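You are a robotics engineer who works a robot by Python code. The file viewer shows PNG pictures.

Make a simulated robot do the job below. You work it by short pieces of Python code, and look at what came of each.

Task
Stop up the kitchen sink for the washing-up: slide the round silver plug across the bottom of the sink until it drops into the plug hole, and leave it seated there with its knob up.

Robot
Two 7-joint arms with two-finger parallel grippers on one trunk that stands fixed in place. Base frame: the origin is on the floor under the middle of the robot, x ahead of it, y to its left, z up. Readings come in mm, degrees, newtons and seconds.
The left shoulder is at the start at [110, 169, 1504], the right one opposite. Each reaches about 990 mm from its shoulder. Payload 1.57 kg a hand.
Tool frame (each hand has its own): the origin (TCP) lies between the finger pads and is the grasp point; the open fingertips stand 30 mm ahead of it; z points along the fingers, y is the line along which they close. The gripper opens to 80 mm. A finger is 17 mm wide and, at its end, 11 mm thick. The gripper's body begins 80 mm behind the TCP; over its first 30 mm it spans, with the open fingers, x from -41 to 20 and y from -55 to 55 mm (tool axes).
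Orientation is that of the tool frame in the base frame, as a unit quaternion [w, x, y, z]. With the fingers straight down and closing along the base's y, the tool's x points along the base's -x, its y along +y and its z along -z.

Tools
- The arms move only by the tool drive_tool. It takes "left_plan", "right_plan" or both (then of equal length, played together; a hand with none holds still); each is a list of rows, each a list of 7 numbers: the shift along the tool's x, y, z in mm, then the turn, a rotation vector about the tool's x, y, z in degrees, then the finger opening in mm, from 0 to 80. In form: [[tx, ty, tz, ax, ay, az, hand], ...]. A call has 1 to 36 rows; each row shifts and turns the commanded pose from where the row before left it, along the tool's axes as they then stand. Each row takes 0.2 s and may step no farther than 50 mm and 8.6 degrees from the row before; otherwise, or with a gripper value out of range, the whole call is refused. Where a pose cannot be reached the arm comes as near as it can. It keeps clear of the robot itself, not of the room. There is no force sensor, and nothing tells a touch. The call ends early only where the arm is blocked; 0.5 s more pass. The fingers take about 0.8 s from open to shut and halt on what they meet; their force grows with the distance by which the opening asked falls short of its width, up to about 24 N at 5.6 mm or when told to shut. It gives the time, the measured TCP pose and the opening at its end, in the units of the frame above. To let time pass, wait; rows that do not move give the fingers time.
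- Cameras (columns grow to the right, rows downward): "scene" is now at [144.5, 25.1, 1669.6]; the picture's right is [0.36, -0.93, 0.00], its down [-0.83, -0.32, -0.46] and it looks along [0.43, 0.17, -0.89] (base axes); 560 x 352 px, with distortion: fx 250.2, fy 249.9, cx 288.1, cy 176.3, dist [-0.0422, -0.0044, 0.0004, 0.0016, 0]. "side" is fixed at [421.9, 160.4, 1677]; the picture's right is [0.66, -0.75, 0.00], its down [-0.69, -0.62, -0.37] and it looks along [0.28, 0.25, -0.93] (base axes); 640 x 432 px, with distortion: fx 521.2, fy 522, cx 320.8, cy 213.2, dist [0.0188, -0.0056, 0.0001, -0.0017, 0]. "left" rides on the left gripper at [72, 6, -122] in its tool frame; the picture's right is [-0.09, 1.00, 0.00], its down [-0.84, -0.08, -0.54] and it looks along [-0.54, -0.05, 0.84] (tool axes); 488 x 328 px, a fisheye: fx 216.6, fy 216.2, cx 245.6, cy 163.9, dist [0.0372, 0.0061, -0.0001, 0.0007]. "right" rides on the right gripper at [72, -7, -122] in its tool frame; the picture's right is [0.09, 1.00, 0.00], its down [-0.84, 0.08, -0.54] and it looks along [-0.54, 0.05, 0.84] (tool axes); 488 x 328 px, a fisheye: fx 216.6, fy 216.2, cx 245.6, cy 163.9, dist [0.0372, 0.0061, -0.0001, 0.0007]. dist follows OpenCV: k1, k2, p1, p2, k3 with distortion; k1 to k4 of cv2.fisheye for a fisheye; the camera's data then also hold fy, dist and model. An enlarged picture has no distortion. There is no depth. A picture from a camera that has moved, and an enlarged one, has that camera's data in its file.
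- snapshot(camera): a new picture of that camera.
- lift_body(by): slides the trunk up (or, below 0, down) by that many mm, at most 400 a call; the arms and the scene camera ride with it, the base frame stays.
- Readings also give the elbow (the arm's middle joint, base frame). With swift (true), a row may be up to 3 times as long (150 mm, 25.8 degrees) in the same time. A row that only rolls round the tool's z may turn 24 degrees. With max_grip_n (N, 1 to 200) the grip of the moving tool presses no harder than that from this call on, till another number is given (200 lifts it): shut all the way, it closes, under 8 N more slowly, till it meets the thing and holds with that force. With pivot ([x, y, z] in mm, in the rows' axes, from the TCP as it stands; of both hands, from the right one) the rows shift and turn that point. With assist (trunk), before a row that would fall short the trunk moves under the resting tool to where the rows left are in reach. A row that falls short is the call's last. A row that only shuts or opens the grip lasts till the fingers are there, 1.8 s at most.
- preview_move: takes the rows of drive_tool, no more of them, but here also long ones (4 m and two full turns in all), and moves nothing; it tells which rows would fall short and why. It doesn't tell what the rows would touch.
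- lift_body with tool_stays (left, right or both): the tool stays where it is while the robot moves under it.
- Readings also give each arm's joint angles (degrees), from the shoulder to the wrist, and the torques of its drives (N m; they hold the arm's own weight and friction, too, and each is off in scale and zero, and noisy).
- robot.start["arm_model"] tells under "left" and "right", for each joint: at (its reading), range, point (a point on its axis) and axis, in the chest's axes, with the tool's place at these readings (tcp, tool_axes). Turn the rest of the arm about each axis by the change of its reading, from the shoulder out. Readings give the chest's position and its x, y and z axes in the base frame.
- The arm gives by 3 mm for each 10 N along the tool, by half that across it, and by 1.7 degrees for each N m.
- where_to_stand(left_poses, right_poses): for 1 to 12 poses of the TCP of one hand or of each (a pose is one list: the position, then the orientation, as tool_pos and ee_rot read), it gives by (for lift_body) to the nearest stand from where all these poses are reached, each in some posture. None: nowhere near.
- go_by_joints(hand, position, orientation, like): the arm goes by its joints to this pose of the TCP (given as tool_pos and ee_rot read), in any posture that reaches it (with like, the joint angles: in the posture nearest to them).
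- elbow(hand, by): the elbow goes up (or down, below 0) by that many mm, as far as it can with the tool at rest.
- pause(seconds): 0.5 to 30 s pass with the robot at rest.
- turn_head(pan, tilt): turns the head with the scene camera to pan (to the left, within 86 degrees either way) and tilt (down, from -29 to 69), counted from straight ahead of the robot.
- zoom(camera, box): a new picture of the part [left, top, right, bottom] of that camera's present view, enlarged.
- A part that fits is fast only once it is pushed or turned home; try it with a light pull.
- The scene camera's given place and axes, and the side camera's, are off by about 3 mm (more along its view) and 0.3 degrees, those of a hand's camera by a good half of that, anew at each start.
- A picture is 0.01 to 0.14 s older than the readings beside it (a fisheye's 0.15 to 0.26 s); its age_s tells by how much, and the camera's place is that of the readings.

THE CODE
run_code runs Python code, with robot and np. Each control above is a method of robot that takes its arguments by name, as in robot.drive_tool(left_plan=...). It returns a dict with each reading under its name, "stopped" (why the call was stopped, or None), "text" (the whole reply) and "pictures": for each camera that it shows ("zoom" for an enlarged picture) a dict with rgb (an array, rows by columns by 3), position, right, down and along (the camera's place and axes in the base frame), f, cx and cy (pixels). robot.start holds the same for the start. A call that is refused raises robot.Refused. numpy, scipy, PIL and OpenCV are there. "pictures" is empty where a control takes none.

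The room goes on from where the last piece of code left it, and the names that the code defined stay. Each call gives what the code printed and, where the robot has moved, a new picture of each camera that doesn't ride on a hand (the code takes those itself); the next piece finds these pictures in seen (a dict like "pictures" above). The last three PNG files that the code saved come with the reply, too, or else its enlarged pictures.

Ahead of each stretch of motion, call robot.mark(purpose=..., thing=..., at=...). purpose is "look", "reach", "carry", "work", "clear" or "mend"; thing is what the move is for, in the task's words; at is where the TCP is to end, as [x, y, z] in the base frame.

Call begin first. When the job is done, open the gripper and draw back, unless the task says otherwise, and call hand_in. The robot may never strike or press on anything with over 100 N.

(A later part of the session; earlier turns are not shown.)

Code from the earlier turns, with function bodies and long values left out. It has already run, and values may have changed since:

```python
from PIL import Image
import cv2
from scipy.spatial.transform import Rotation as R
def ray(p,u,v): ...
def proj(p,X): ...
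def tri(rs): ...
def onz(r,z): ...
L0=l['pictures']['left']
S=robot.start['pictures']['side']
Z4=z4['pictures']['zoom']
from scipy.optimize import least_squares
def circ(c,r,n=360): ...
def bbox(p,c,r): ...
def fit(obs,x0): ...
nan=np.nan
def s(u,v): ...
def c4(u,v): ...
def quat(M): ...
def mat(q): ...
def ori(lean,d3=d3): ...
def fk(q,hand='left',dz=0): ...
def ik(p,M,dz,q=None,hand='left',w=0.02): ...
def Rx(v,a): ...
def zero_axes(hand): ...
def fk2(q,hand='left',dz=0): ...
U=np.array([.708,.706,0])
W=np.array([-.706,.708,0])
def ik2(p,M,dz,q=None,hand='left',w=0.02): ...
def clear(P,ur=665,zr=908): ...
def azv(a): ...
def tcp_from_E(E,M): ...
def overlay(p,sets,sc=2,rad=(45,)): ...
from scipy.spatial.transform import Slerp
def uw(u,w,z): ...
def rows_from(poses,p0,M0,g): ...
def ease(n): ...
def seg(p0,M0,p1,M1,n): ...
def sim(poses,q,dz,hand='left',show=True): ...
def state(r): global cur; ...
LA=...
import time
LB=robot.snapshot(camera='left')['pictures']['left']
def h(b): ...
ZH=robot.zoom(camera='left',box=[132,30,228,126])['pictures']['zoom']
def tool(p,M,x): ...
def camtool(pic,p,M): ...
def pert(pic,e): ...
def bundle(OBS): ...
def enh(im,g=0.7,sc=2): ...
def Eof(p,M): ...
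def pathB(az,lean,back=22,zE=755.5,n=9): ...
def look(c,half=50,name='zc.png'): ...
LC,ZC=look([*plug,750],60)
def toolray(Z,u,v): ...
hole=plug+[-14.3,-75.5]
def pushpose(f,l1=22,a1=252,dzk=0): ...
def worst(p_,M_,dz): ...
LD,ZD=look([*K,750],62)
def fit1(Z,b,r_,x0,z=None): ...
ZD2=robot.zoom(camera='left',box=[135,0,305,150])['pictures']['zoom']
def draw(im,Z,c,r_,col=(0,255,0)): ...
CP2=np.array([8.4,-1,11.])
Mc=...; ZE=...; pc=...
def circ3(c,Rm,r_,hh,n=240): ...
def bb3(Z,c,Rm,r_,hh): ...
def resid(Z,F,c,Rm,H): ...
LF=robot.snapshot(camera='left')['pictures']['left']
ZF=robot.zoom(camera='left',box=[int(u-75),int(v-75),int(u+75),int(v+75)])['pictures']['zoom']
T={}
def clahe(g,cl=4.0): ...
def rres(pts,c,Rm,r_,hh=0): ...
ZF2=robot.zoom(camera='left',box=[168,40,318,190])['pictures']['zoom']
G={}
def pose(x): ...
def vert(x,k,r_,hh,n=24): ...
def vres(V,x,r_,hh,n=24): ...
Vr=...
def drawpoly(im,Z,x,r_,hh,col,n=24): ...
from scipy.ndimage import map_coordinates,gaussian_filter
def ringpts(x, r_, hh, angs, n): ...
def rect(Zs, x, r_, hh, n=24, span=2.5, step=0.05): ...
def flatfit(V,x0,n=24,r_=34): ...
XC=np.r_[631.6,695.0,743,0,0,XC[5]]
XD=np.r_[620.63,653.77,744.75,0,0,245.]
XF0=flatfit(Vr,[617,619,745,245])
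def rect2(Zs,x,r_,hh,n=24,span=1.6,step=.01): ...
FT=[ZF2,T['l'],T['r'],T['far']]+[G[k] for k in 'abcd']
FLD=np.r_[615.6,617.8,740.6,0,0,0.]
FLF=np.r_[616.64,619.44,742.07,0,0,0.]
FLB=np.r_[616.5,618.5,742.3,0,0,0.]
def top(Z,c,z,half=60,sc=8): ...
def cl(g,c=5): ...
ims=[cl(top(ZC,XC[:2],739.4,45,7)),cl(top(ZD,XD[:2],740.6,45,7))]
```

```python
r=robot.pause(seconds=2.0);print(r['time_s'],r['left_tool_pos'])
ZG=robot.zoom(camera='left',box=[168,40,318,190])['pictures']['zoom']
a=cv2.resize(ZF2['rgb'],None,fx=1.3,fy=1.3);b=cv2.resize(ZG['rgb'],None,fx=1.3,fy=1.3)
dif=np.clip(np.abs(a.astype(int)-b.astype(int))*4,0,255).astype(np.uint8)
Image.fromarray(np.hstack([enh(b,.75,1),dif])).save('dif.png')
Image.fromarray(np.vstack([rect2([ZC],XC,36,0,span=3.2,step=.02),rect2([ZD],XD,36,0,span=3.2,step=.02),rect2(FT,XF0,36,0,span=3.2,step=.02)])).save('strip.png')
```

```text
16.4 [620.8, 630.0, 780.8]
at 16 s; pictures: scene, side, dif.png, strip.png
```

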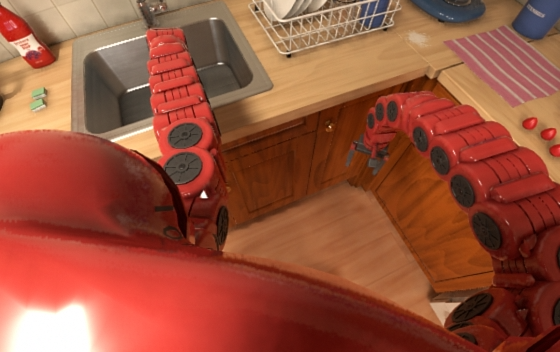

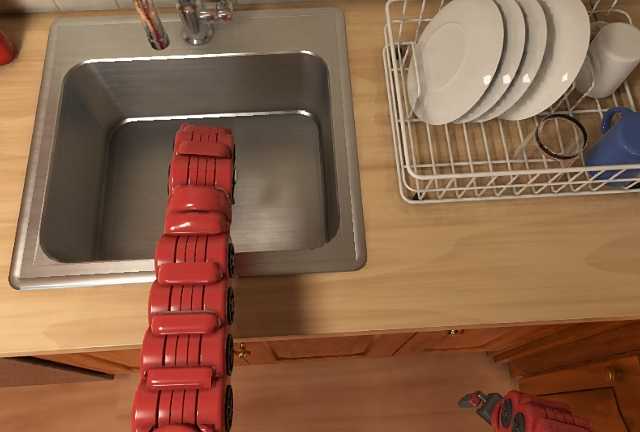

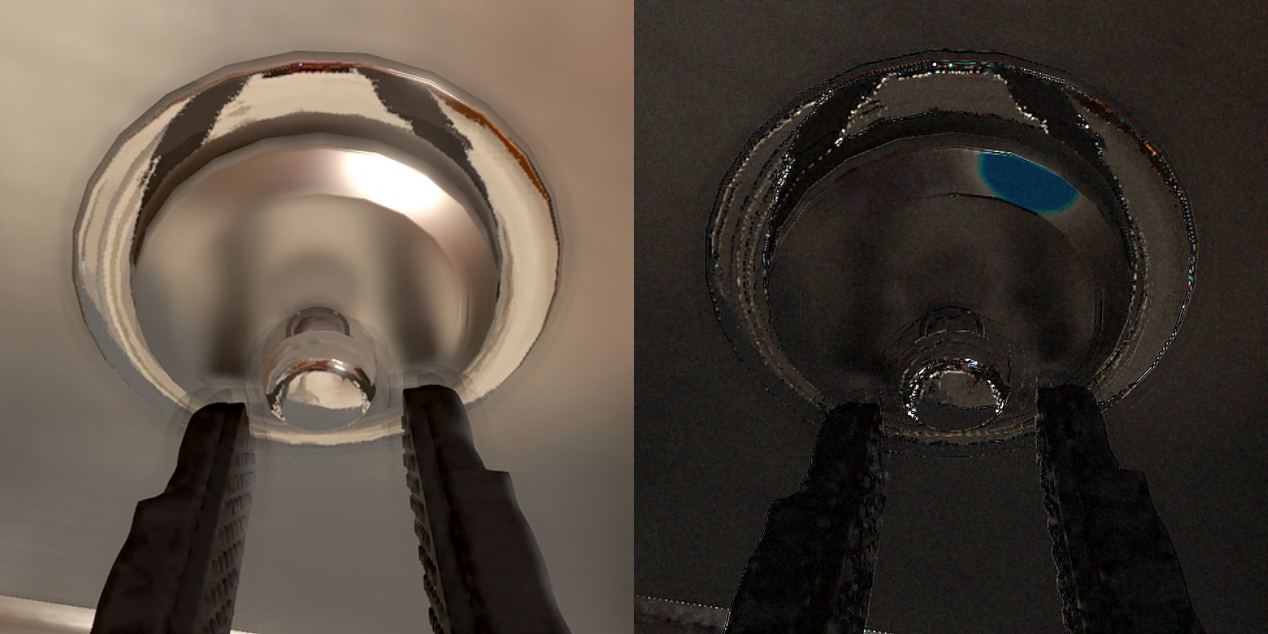

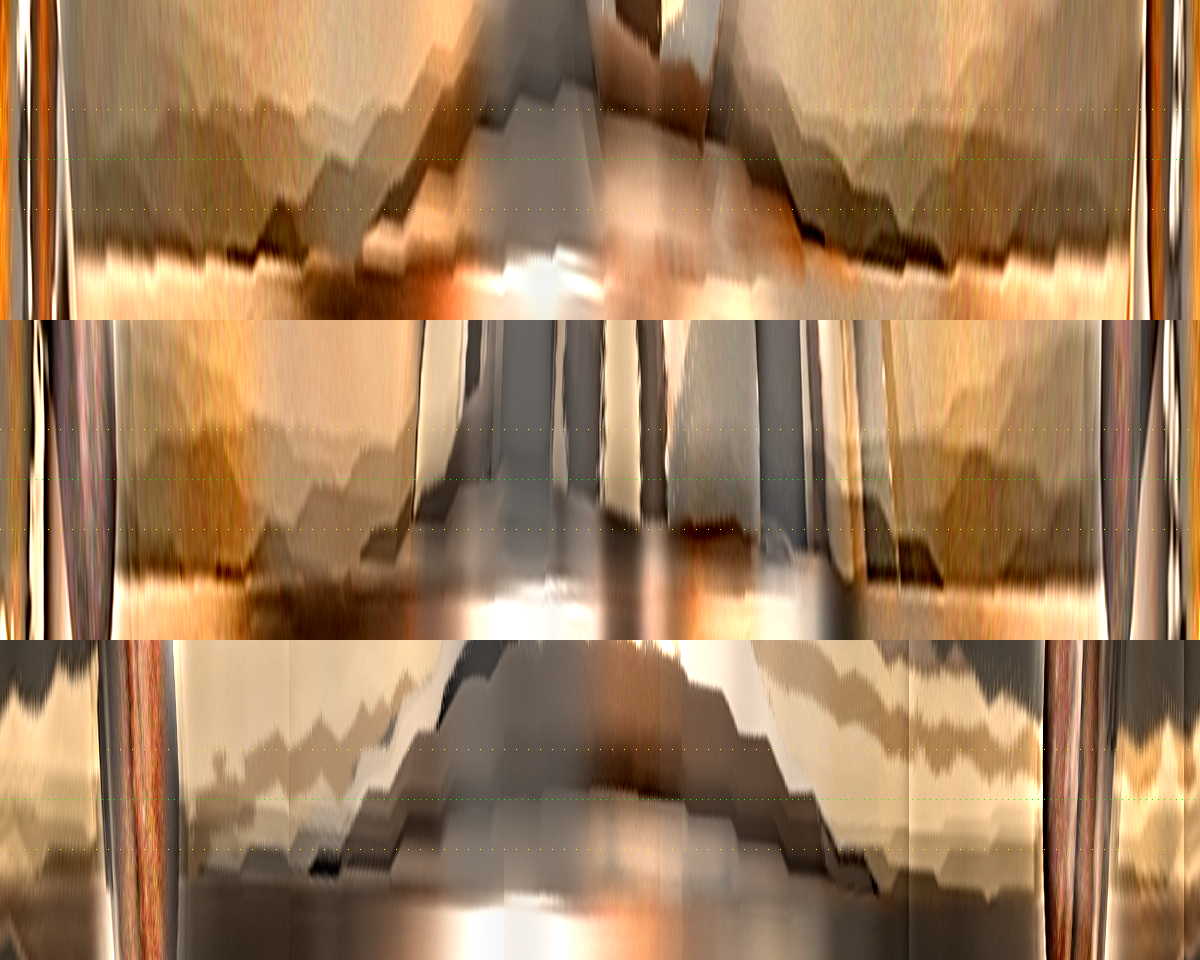

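```python
def hp(g,s_=12,k=14):
    y=cv2.cvtColor(g,cv2.COLOR_RGB2GRAY).astype(float);y=gaussian_filter(y,1.5)
    b=gaussian_filter(y,s_)+3;return np.clip(128+(y-b+3)/b*100*k,0,255).astype(np.uint8)
ZW=robot.zoom(camera='left',box=[130,10,360,240])['pictures']['zoom']
tiles=[hp(top(Z,hole,z,100,2)) for Z,z in ((S,739),(L0,741),(LA,742),(LB,742),(LC,739.5),(LD,740.6),(LF,742),(ZW,742),(Z4,738))]
Image.fromarray(np.vstack([np.hstack(tiles[i:i+3]) for i in (0,3,6)])).save('floor.png')
```

```text
at 16 s; pictures: floor.png
```

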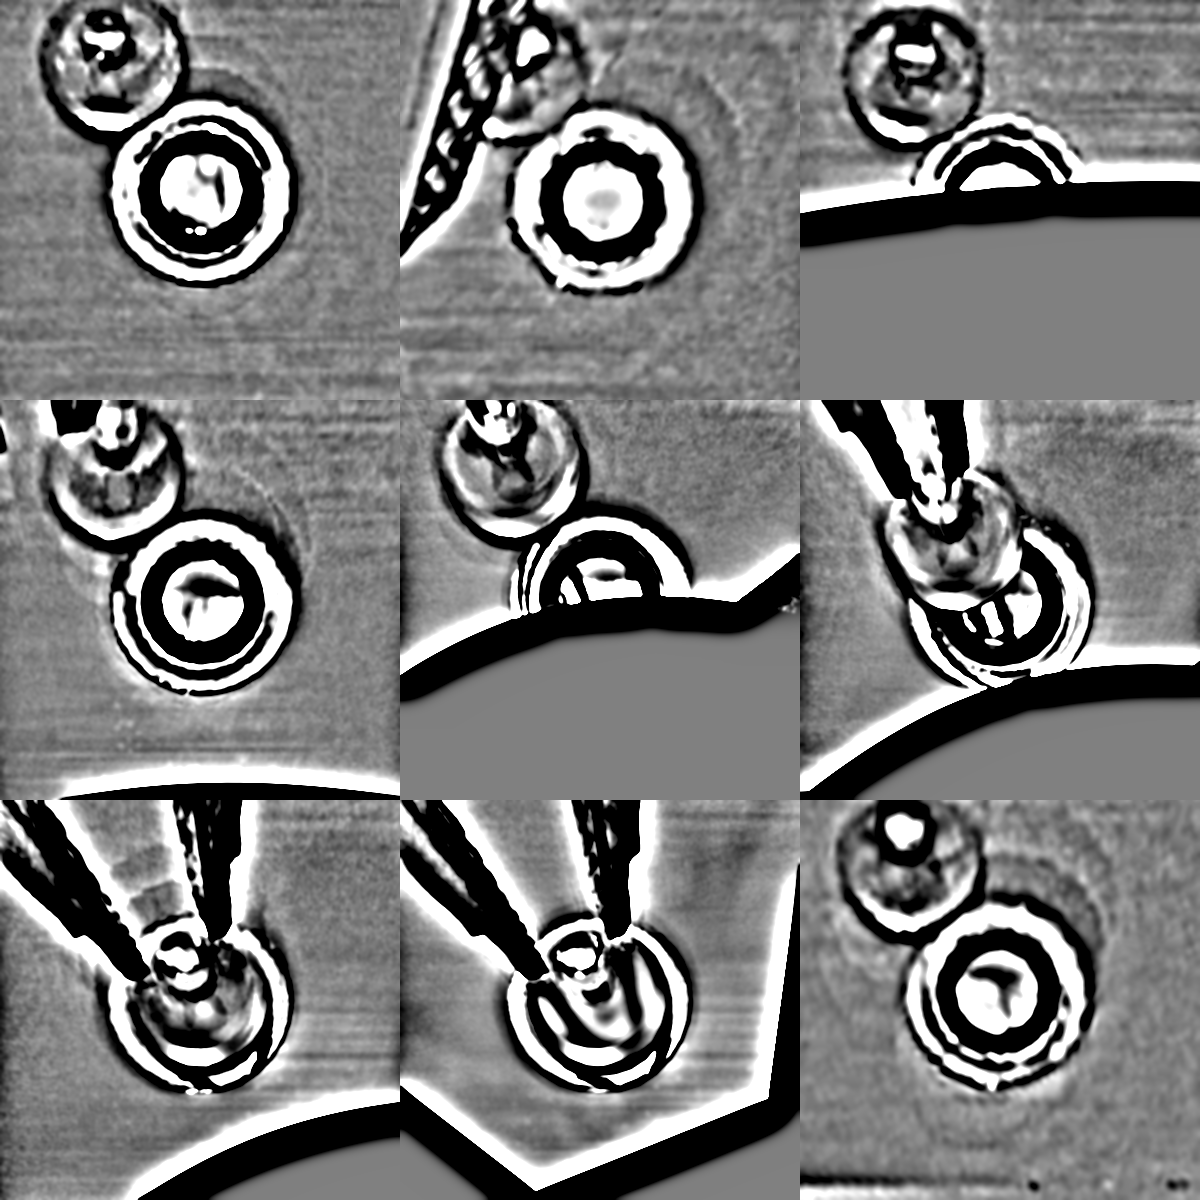

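```python
def edge_r(Z,x,r_,hh,a0,a1,n,span=.9,step=.02):
    cam=Z['position'];near=np.degrees(np.arctan2(cam[1]-x[1],cam[0]-x[0]))
    angs=near-x[5]+np.arange(a0,a1,.5);rs=np.arange(-span,span,step);y=Z['rgb'].astype(float).mean(2)
    pr=np.array([map_coordinates(y,proj(Z,ringpts(x,r_+dr,hh,angs,n)).T[::-1],order=3).mean() for dr in rs]);return rs,pr
def shift(A,B,box):
    x0,y0,x1,y1=[k//2 for k in box]
    def g(Z):
        y=gaussian_filter(Z['rgb'].astype(np.float32).mean(2),.7);return np.hypot(*np.gradient(y)).astype(np.float32)
    a,b=g(A),g(B);a4=cv2.resize(a,None,fx=8,fy=8,interpolation=cv2.INTER_CUBIC);b4=cv2.resize(b,None,fx=8,fy=8,interpolation=cv2.INTER_CUBIC)
    t=a4[y0*8:y1*8,x0*8:x1*8];m=cv2.matchTemplate(b4[y0*8-64:y1*8+64,x0*8-64:x1*8+64],t,cv2.TM_CCOEFF_NORMED)
    _,mx,_,loc=cv2.minMaxLoc(m);return (np.array(loc)-64)/4,round(mx,2)
for nm,b in dict(fl_near=[380,135,640,166],fl_left=[120,330,150,560],fl_right=[850,330,885,560],fl_nl=[180,170,330,290],fl_nr=[680,170,830,290],rim_near=[420,268,640,330],flat=[440,355,700,420],stem=[455,530,550,570],knobtop=[470,712,560,735],knob=[415,570,595,640],pl_left=[215,430,245,540],pl_right=[760,430,790,540]).items(): print(nm,shift(ZE,ZF,b))
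```

```text
fl_near (array([2.75, 9.5 ]), 0.96)
fl_left (array([4.  , 7.75]), 0.97)
fl_right (array([1.5, 7.5]), 0.98)
fl_nl (array([ 2., 10.]), 0.65)
fl_nr (array([3.75, 9.75]), 0.74)
rim_near (array([2.  , 3.75]), 0.98)
flat (array([2.  , 3.75]), 0.99)
stem (array([1.75, 3.75]), 0.85)
knobtop (array([5.25, 3.25]), 0.53)
knob (array([2. , 3.5]), 0.81)
pl_left (array([2. , 3.5]), 0.91)
pl_right (array([1.5, 2.5]), 0.57)
at 16 s; pictures: none, as the robot has not moved
```

```python
dv=-U
ps=[(pc,Mc)]+[(pc+dv*k,Mc) for k in (1.5,3.5,5.0)]
robot.mark(purpose='work',thing='round silver plug',at=[float(x) for x in ps[-1][0]])
r=robot.drive_tool(left_plan=rows_from(ps,pc,Mc,13))
pc,Mc=ps[-1]
p,M,dz=state(r)
time.sleep(0.5)
ZI=robot.zoom(camera='left',box=[168,40,318,190])['pictures']['zoom']
Image.fromarray(enh(ZI['rgb'],.75)).save('zi.png')
for nm,b in dict(rim_near=[420,228,640,260],flat=[440,285,700,350],stem=[440,462,540,500],knob=[400,505,585,570]).items(): print(nm,shift(ZG,ZI,b))
```

```text
time_s: 17.8
left_tool_pos: [618.0, 625.3, 780.9]
left_ee_rot: [0.162, -0.575, 0.793, 0.116]
left_opening: 13.2
left_joint angles: [14.9, 28.9, 14.9, -0.2, -9.4, -21.9, 29.8]
left_joint torques: [-0.43, 11.93, 0.43, 3.39, -0.34, -0.03, 0.03]
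left_elbow: [453.1, 395.5, 1056.2]
right_tool_pos: [613.2, -52.0, 710.2]
right_ee_rot: [-0.001, 0.0, 1.0, -0.002]
right_opening: 79.8
right_joint angles: [34.4, 34.1, -34.7, -8.3, 12.9, -20.6, 28.3]
right_joint torques: [-0.4, 9.29, 2.24, 2.33, 0.03, 0.09, 0.0]
right_elbow: [470.7, -126.4, 1076.3]
left joints allow a turn about the tool's z of: [220.0, -140.0]
trunk travel left (down, up): [-555.0, 335.0]
chest position: [3.9, -0.1, 1154.7]
chest axes: [[1.0, 0.0001, -0.0033], [-0.0001, 1.0, -0.0009], [0.0033, 0.0009, 1.0]]
head pan, tilt: [21.1, 62.2]
E [619.3 629.  750. ] lean 23.0 clr 143 fk err [-0.3  1.6  3.3]
rim_near (array([-14.25, -15.5 ]), 0.99)
flat (array([-13.5 , -14.75]), 0.99)
stem (array([-12.  , -12.75]), 0.75)
knob (array([-12.75, -13.75]), 0.78)
at 18 s; pictures: scene, side, zi.png
```

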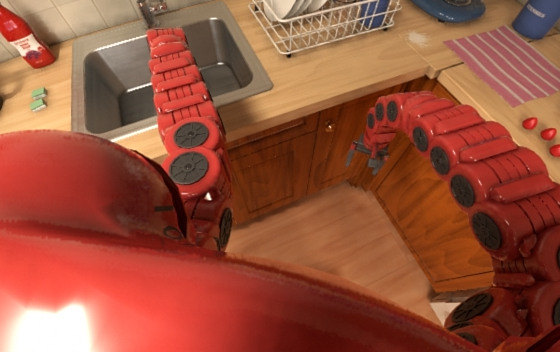

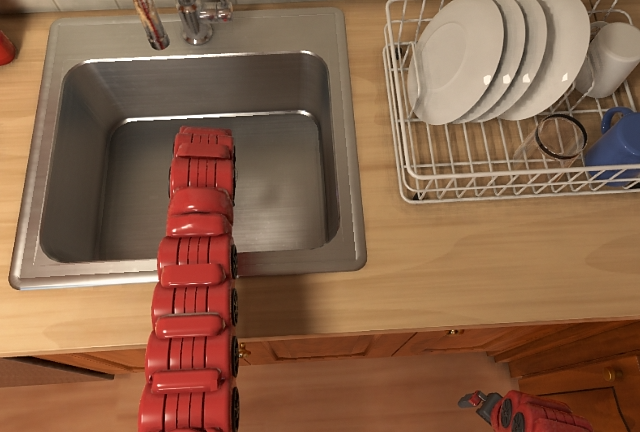

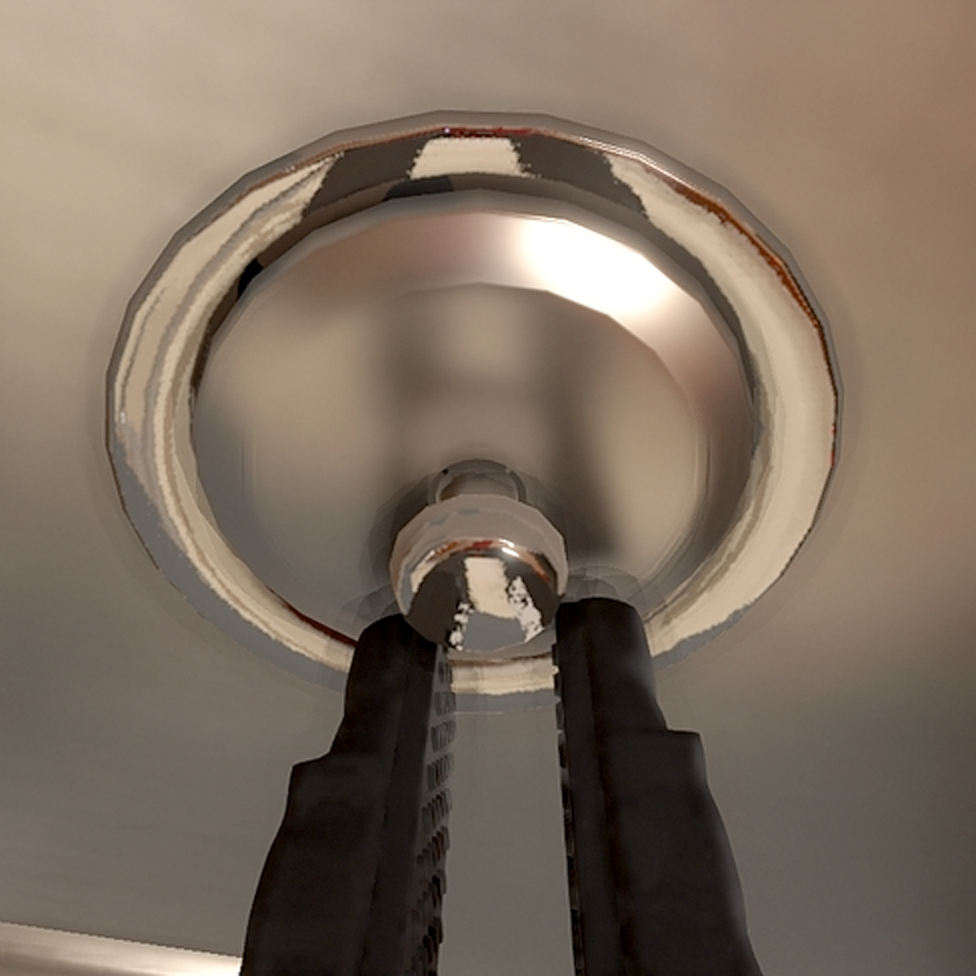

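```python
def measure(Z,fl,pl):
    a=fit1(Z,h(fl),45.8,[617,619,740])[0];b=fit1(Z,h(pl),33.9,[617,619,744])[0]
    print('flange',a,'plug',b,'offset u,w,z',round((b-a)@U,1),round((b-a)@W,1),round(b[2]-a[2],1));return a,b
fa,pb=measure(ZI,[106,844,110,nan],[193,755,208,nan])
measure(ZF2,[111,863,77,nan],[209,766,226,nan])
TI=[ZI]+[robot.zoom(camera='left',box=b)['pictures']['zoom'] for b in ([183,55,265,137],[222,55,304,137],[203,85,285,167])]
XI=np.r_[pb,0,0,244.5]
Image.fromarray(np.vstack([rect2(TI,XI,34.6,0,span=2.4,step=.015),rect2(FT,np.r_[616.9,618.6,746.1,0,0,244.55],34.6,0,span=2.4,step=.015),rect2([ZI],np.r_[fa,0,0,0],45.8,0,n=360)])).save('strip.png')
Image.fromarray(clahe(TI[1]['rgb'])).save('ti.png')
```

```text
flange [616.5 615.4 741.1] plug [614.9 611.1 745.4] offset u,w,z -4.2 -1.9 4.3
flange [616.7 619.5 741.1] plug [617.  619.7 745.5] offset u,w,z 0.4 -0.1 4.4
at 18 s; pictures: strip.png, ti.png
```

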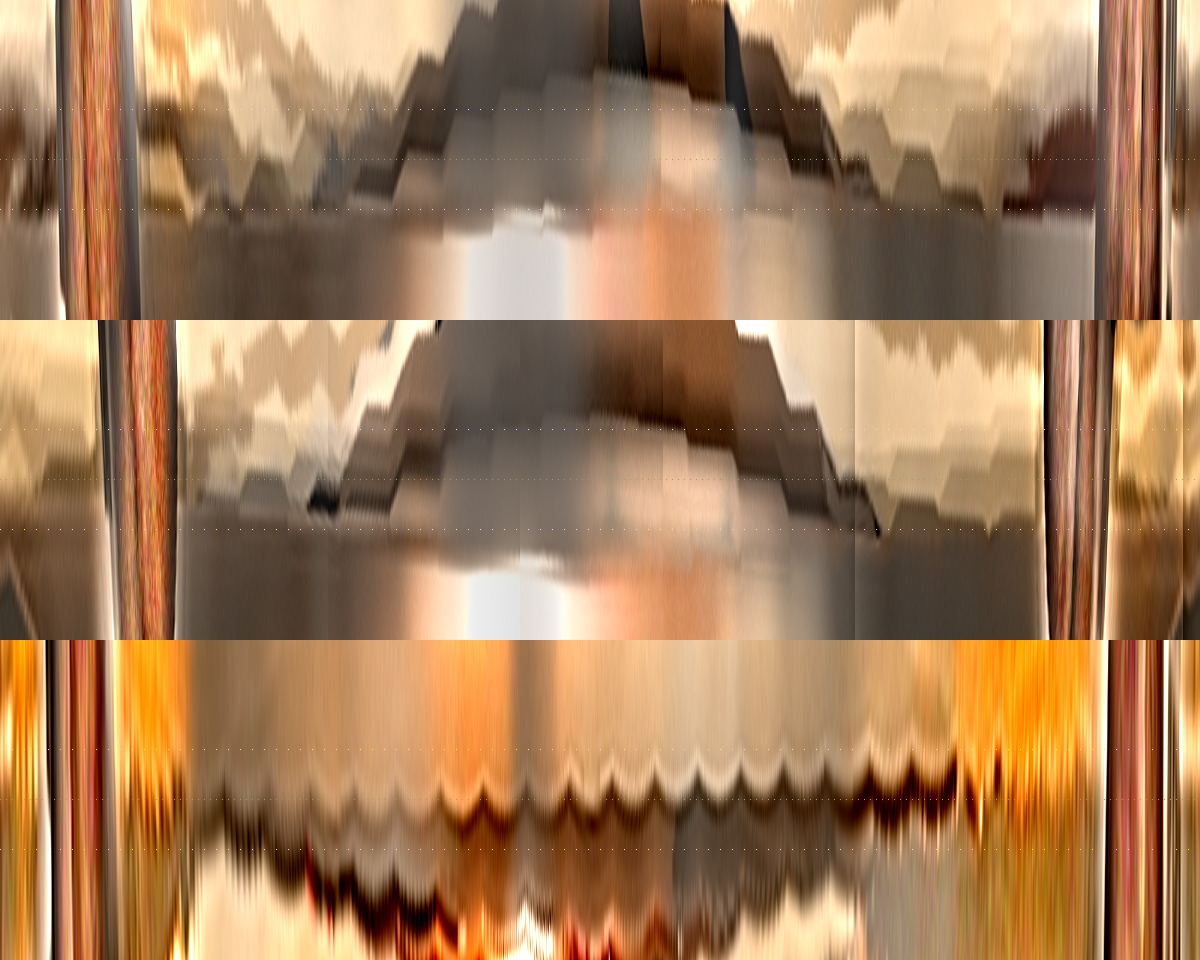

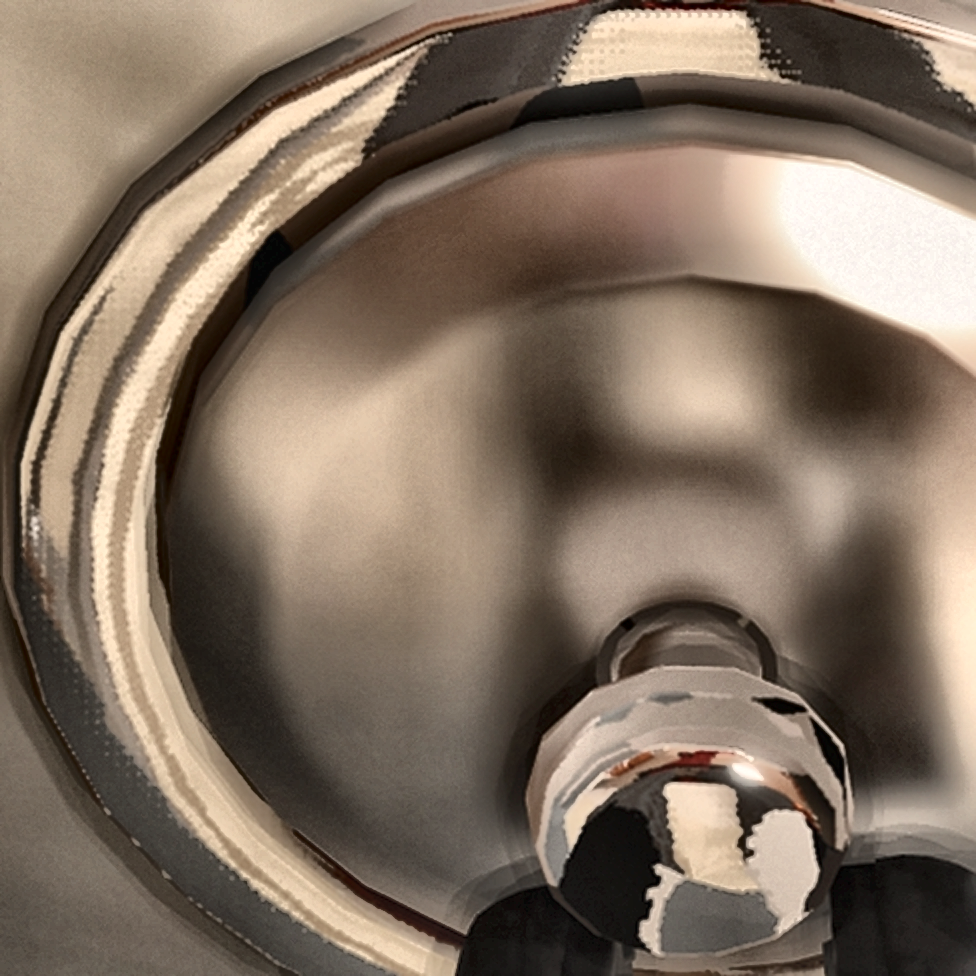

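```python
C0=pc+Mc@CP2;M1=ori(21,azv(242));sl=Slerp([0,1],R.from_matrix([Mc,M1]));rem=-15.5*U+0.5*W
ps=[]
for f in (0.15,0.38,0.62,0.84,1.0):
    Mt=sl(f).as_matrix();ps.append((C0+rem*f-Mt@CP2,Mt))
rows=rows_from(ps,pc,Mc,13);pv=robot.preview_move(left_plan=rows)['text'];print(pv)
if pv.startswith('every'):
    robot.mark(purpose='work',thing='round silver plug',at=[float(x) for x in ps[-1][0]])
    r=robot.drive_tool(left_plan=rows)
    pc,Mc=ps[-1];p,M,dz=state(r)
    time.sleep(0.5)
    ZJ=robot.zoom(camera='left',box=[168,40,318,190])['pictures']['zoom']
    Image.fromarray(enh(ZJ['rgb'],.75)).save('zi.png')
```

```text
every row is in reach
time_s: 20.0
left_tool_pos: [606.2, 616.7, 780.5]
left_ee_rot: [0.158, -0.506, 0.843, 0.092]
left_opening: 13.2
left_joint angles: [10.1, 32.1, 20.2, -4.9, -9.4, -18.1, 15.0]
left_joint torques: [0.38, 11.85, -0.33, 3.94, -0.08, 0.48, 0.01]
left_elbow: [445.0, 399.6, 1088.8]
right_tool_pos: [613.2, -52.2, 710.2]
right_ee_rot: [-0.001, 0.0, 1.0, -0.002]
right_opening: 79.8
right_joint angles: [33.5, 33.9, -34.1, -8.6, 12.4, -20.2, 28.1]
right_joint torques: [-0.18, 9.35, 1.8, 2.33, 0.04, 0.1, 0.07]
right_elbow: [475.5, -126.9, 1079.2]
left joints allow a turn about the tool's z of: [210.0, -150.0]
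trunk travel left (down, up): [-555.0, 335.0]
chest position: [2.4, 0.8, 1159.7]
chest axes: [[1.0, 0.0, -0.0033], [0.0, 1.0, -0.001], [0.0033, 0.001, 1.0]]
head pan, tilt: [21.1, 62.2]
E [607.7 619.1 749.5] lean 21.1 clr 143 fk err [-0.2  1.3  3.1]
at 20 s; pictures: scene, side, zi.png
```

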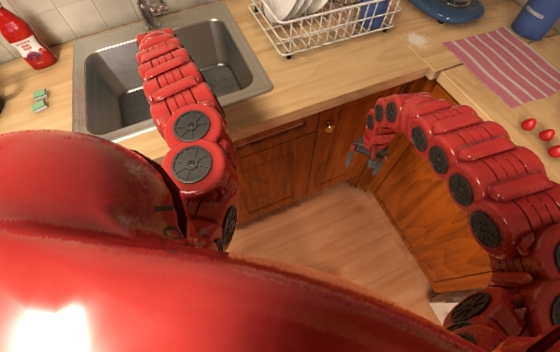

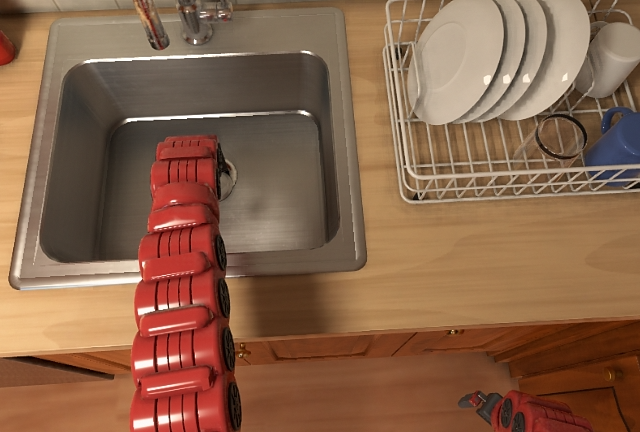

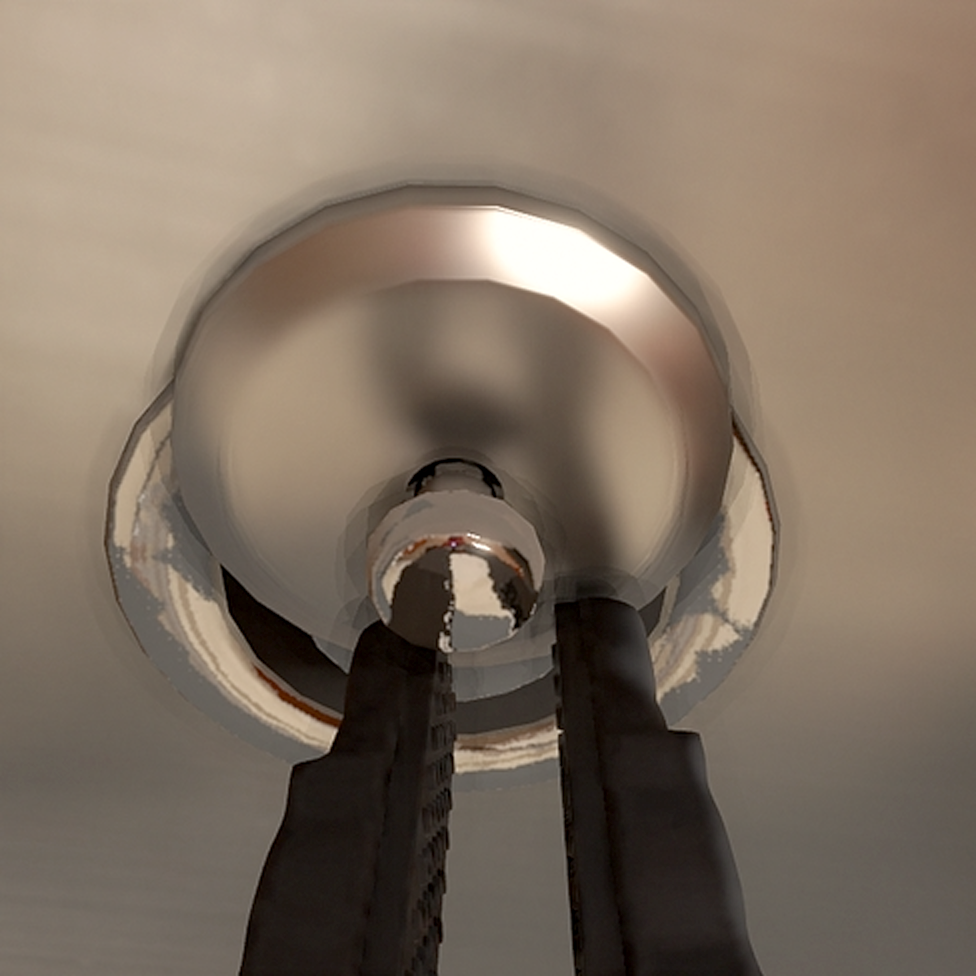

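```python
b=fit1(ZJ,h([172,733,205,nan]),33.9,[605,600,744])[0]
fl=[(ZJ,*k) for k in [(135,422),(108,490),(106,545),(118,605),(160,675),(240,742),(480,790),(690,712),(750,648),(778,560),(776,500),(760,455)]]
s_=least_squares(lambda x:rres(fl,x,np.eye(3),45.8),[616,619,741]);a=s_.x;print('flange',a.round(1),s_.fun.round(1),'plug',b,'u,w,z',round((b-a)@U,1),round((b-a)@W,1),round(b[2]-a[2],1))
TJ=[ZJ]+[robot.zoom(camera='left',box=k)['pictures']['zoom'] for k in ([180,55,262,137],[218,55,300,137],[200,85,282,167])]
XJ=np.r_[b,0,0,240]
Image.fromarray(np.vstack([rect2(TJ,XJ,34.6,0,span=2.4,step=.015),rect2(TI,XI,34.6,0,span=2.4,step=.015),rect2([ZJ],np.r_[a,0,0,0],45.8,0,n=360)])).save('strip.png')
Image.fromarray(clahe(TJ[1]['rgb'])).save('ti.png')
for nm,bx in dict(rim_near=[420,228,640,260],stem=[440,462,540,500]).items(): pass
```

```text
flange [616.  620.3 742.5] [ 0.2  0.  -0.3 -0.1 -0.   0.5 -0.3 -0.1  0.3 -0.1  0.1 -0. ] plug [602.4 603.1 745.6] u,w,z -21.8 -2.6 3.1
at 20 s; pictures: strip.png, ti.png
```

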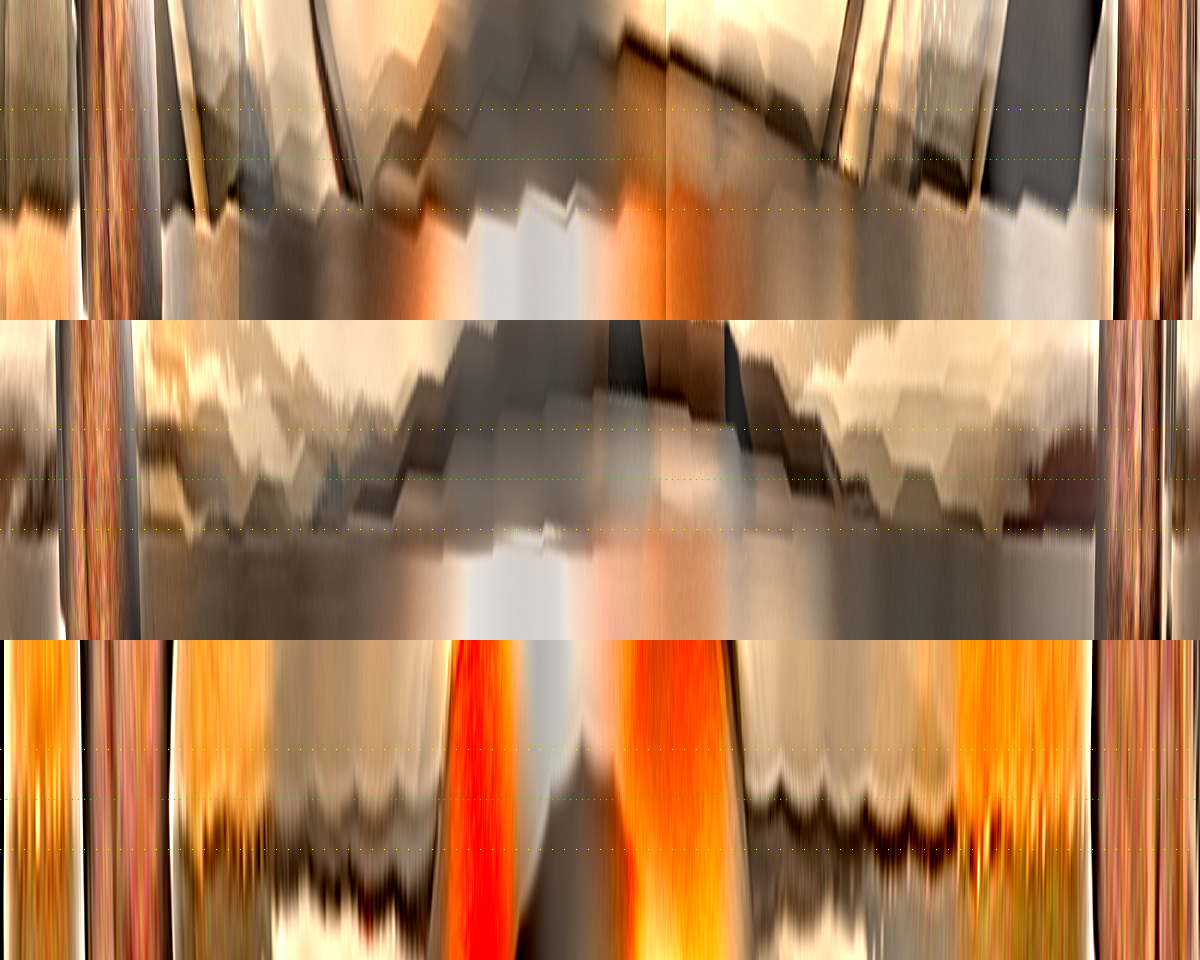

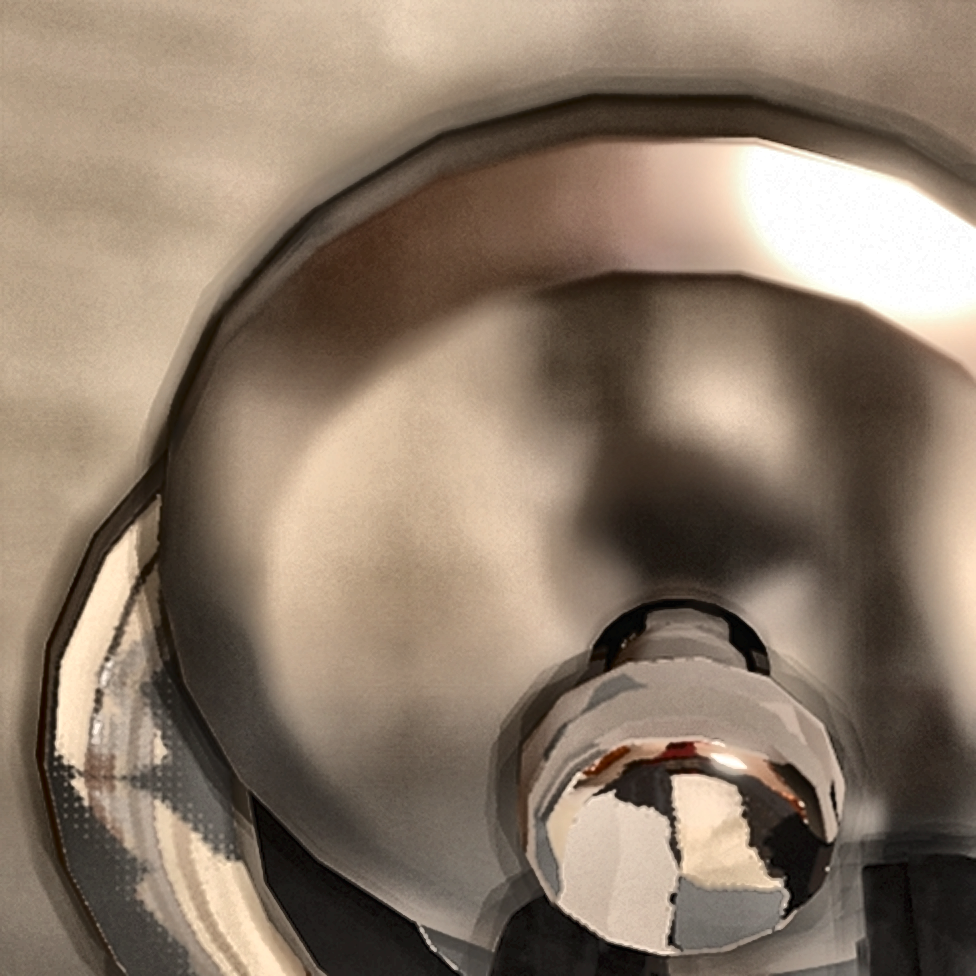

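```python
BT=np.array([[-0.0909,0.9959,0],[-0.8374,-0.0766,-0.5412],[-0.539,-0.049,0.8408]]).T
def totool(Z,X):
    B=np.c_[Z['right'],Z['down'],Z['along']];return np.array([72,6,-122.])+BT@(B.T@(np.array(X)-Z['position']))
for nm,Z,P in (('D',ZD,XD[:3]),('E',ZE,[616.6,619.1,746.0]),('F',ZF2,[617,619.7,745.5]),('I',ZI,pb),('J',ZJ,b)): print(nm,'knob top in tool',totool(Z,np.array(P)+[0,0,21]).round(1))
Kw=pc+Mc@totool(ZJ,b);Hw=pc+Mc@totool(ZJ,a);print('plug',Kw.round(1),'drain',Hw.round(1))
# floor edges of the basin from the first hand picture
for nm,(u_,v_) in dict(front=(420,200),left=(660,170),back=(640,388),right=(420,420)).items():
    x=onz(ray(L0,u_/2-.25,v_/2-.25),742);print(nm,round(x@U-Hw@U),round(x@W-Hw@W))
Image.fromarray(np.hstack([hp(top(S,hole-20*U[:2],739,220,2),20,10),hp(top(L0,hole-20*U[:2],741,220,2),20,10)])).save('floor.png')
```

```text
D knob top in tool [16.8 -0.8  5. ]
E knob top in tool [17.3 -0.5  6.8]
F knob top in tool [16.3 -0.4  7.7]
I knob top in tool [18.2 -1.8  7.3]
J knob top in tool [18.8 -4.5  7.1]
plug [604.1 601.2 745.5] drain [617.6 618.5 742.3]
front -195 30
left -41 204
back 153 13
right -29 -209
at 20 s; pictures: floor.png
```

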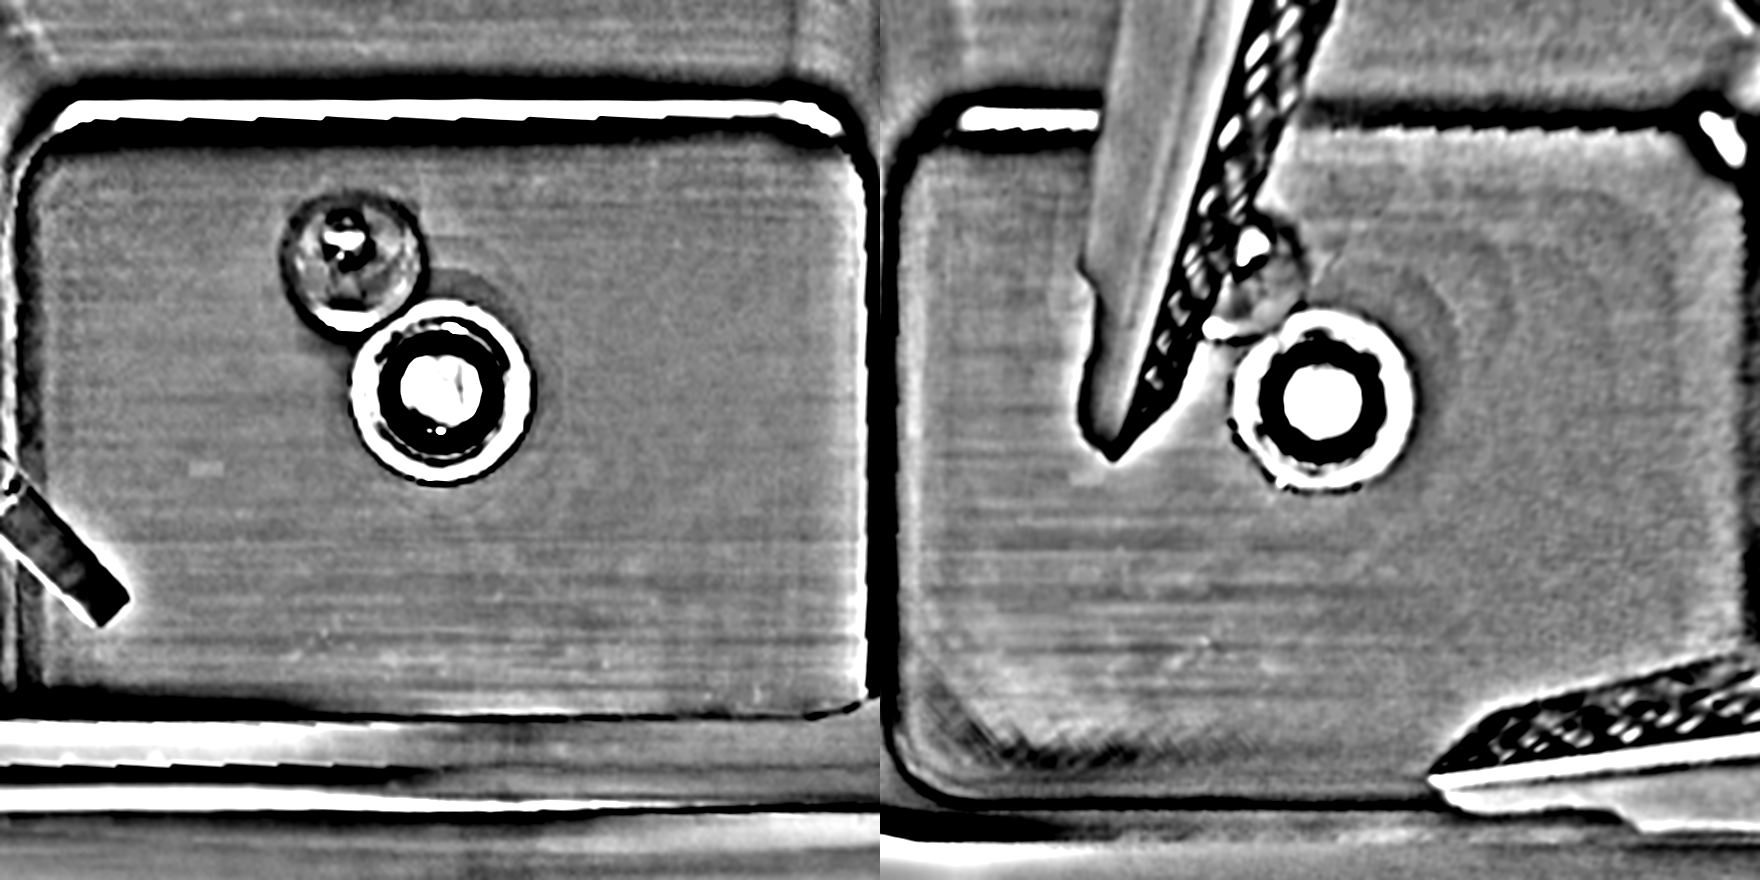

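```python
H0=Hw.copy()                       # drain centre in the commanded frame
SEAT=np.array([16.8,-0.8,10.5])    # knob top in the tool frame, fork 3 mm higher
ZT=Kw[2]+21
def fork(u_,w_,lean,az,back=0,up=0):
    Mt=ori(lean,azv(az));K=H0+u_*U+w_*W;K[2]=ZT+up
    return K-Mt@SEAT-back*azv(az),Mt
ps=[fork(-21.8,-2.6,20.5,236,back=2),fork(-23.5,-1.5,20,230),fork(-26,0,19.5,226),fork(-26,0,19.5,226),fork(-26,0,19.5,226,back=3)]
rows=rows_from(ps,pc,Mc,13);print(np.round(rows,1));pv=robot.preview_move(left_plan=rows)['text'];print(pv)
def shot():
    time.sleep(0.5)
    Z=robot.zoom(camera='left',box=[168,40,318,190])['pictures']['zoom']
    Image.fromarray(enh(Z['rgb'],.75)).save('zi.png');return Z
if pv.startswith('every'):
    robot.mark(purpose='work',thing='round silver plug',at=[float(x) for x in ps[-1][0]])
    r=robot.drive_tool(left_plan=rows)
    pc,Mc=ps[-1];p,M,dz=state(r);ZK_=shot()
```

```text
[[ 0.1 -5.  -2.5  2.1  0.5  5.6 13. ]
 [ 3.1  0.1 -1.1  2.1  0.5  5.6 13. ]
 [ 2.1  0.9 -0.7  1.4  0.5  3.8 13. ]
 [ 0.   0.   0.   0.   0.   0.  13. ]
 [-2.8  0.   1.   0.   0.   0.  13. ]]
every row is in reach
time_s: 21.3
left_tool_pos: [608.8, 612.0, 783.4]
left_ee_rot: [0.157, -0.385, 0.907, 0.067]
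left_opening: 13.2
left_joint angles: [10.5, 32.5, 21.4, -4.9, -2.7, -18.8, -6.9]
left_joint torques: [0.4, 12.13, -0.81, 3.77, 0.1, 0.72, 0.06]
left_elbow: [433.4, 408.3, 1091.0]
right_tool_pos: [613.2, -52.4, 710.2]
right_ee_rot: [-0.001, 0.0, 1.0, -0.002]
right_opening: 79.8
right_joint angles: [34.3, 33.9, -34.5, -8.3, 12.4, -20.5, 28.3]
right_joint torques: [-0.14, 9.42, 1.73, 2.65, 0.08, 0.13, 0.05]
right_elbow: [475.6, -125.1, 1077.6]
left joints allow a turn about the tool's z of: [190.0, -180.0]
trunk travel left (down, up): [-555.0, 335.0]
chest position: [3.3, -0.3, 1157.2]
chest axes: [[1.0, -0.0001, -0.0033], [0.0001, 1.0, -0.001], [0.0033, 0.001, 1.0]]
head pan, tilt: [21.1, 62.2]
E [610.2 613.5 752.3] lean 19.7 clr 144 fk err [-0.8 -0.8  2.3]
at 21 s; pictures: scene, side, zi.png
```

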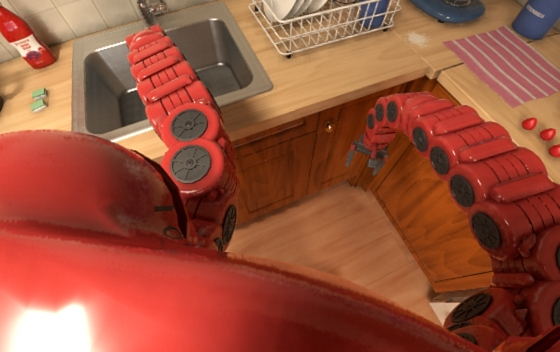

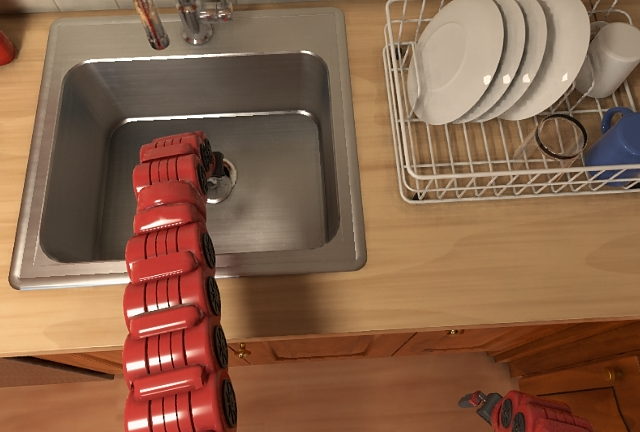

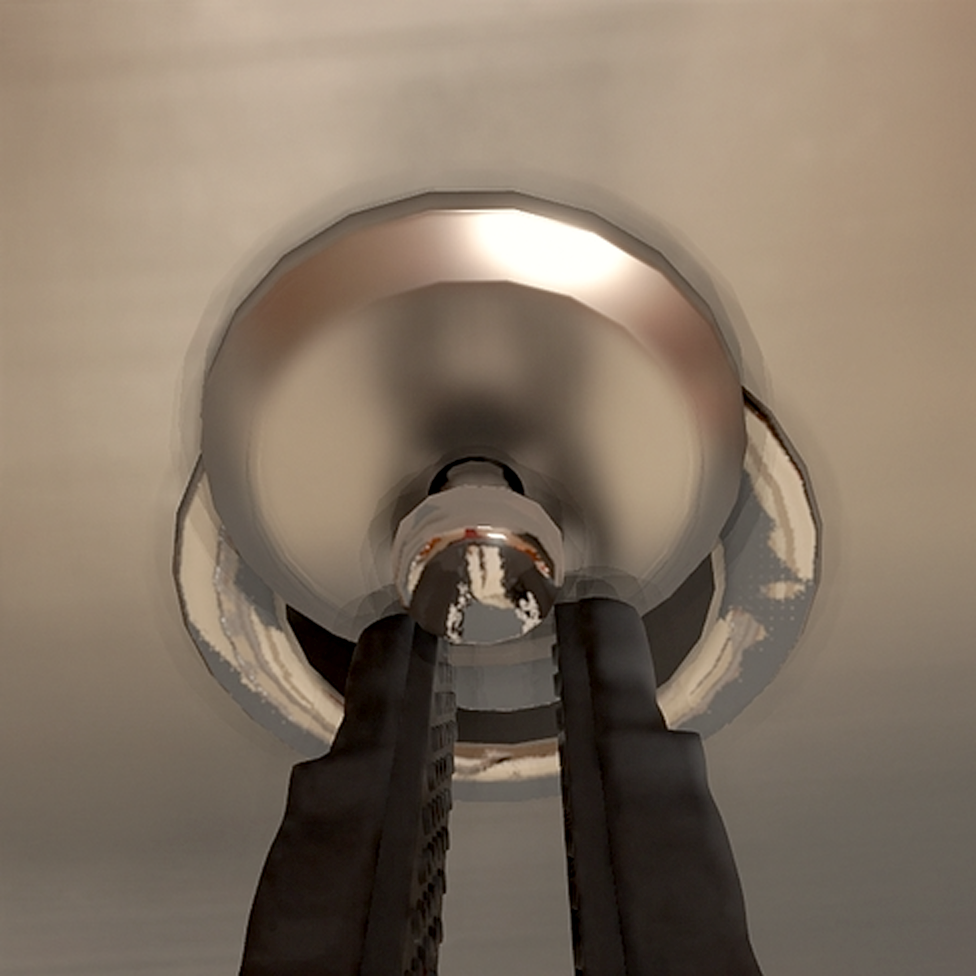

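```python
def meas2(Z,pl,flp):
    b=fit1(Z,h(pl),33.9,[605,600,744])[0]
    s_=least_squares(lambda x:rres([(Z,*k) for k in flp],x,np.eye(3),45.8),[616,619,741]);a=s_.x
    print('flange',a.round(1),np.abs(s_.fun).max().round(1),'plug',b,'u,w,z',round((b-a)@U,1),round((b-a)@W,1),round(b[2]-a[2],1))
    print('commanded frame: plug',(pc+Mc@totool(Z,b)).round(1),'drain',(pc+Mc@totool(Z,a)).round(1),'knob in tool',totool(Z,b+[0,0,21]).round(1));return a,b
a,b=meas2(ZK_,[202,747,210,nan],[(178,510),(172,565),(185,625),(215,675),(260,725),(500,801),(720,727),(785,665),(818,590),(822,525),(805,465),(775,415)])
TK=[ZK_]+[robot.zoom(camera='left',box=k)['pictures']['zoom'] for k in ([183,55,265,137],[220,55,302,137],[200,85,282,167])]
XK=np.r_[b,0,0,237]
Image.fromarray(np.vstack([rect2(TK,XK,34.6,0,span=2.4,step=.015),rect2([ZK_],np.r_[a,0,0,0],45.8,0,n=360)])).save('strip.png')
zs=robot.zoom(camera='side',box=[180,140,260,220])['pictures']['zoom'];Image.fromarray(enh(zs['rgb'],.8)).save('zs.png')
```

```text
flange [617.2 619.9 743.3] 0.4 plug [600.9 601.8 746.9] u,w,z -24.3 -1.3 3.6
commanded frame: plug [601.5 600.8 744.7] drain [617.8 618.9 741. ] knob in tool [17.8 -1.9 10.9]
at 21 s; pictures: strip.png, zs.png
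```

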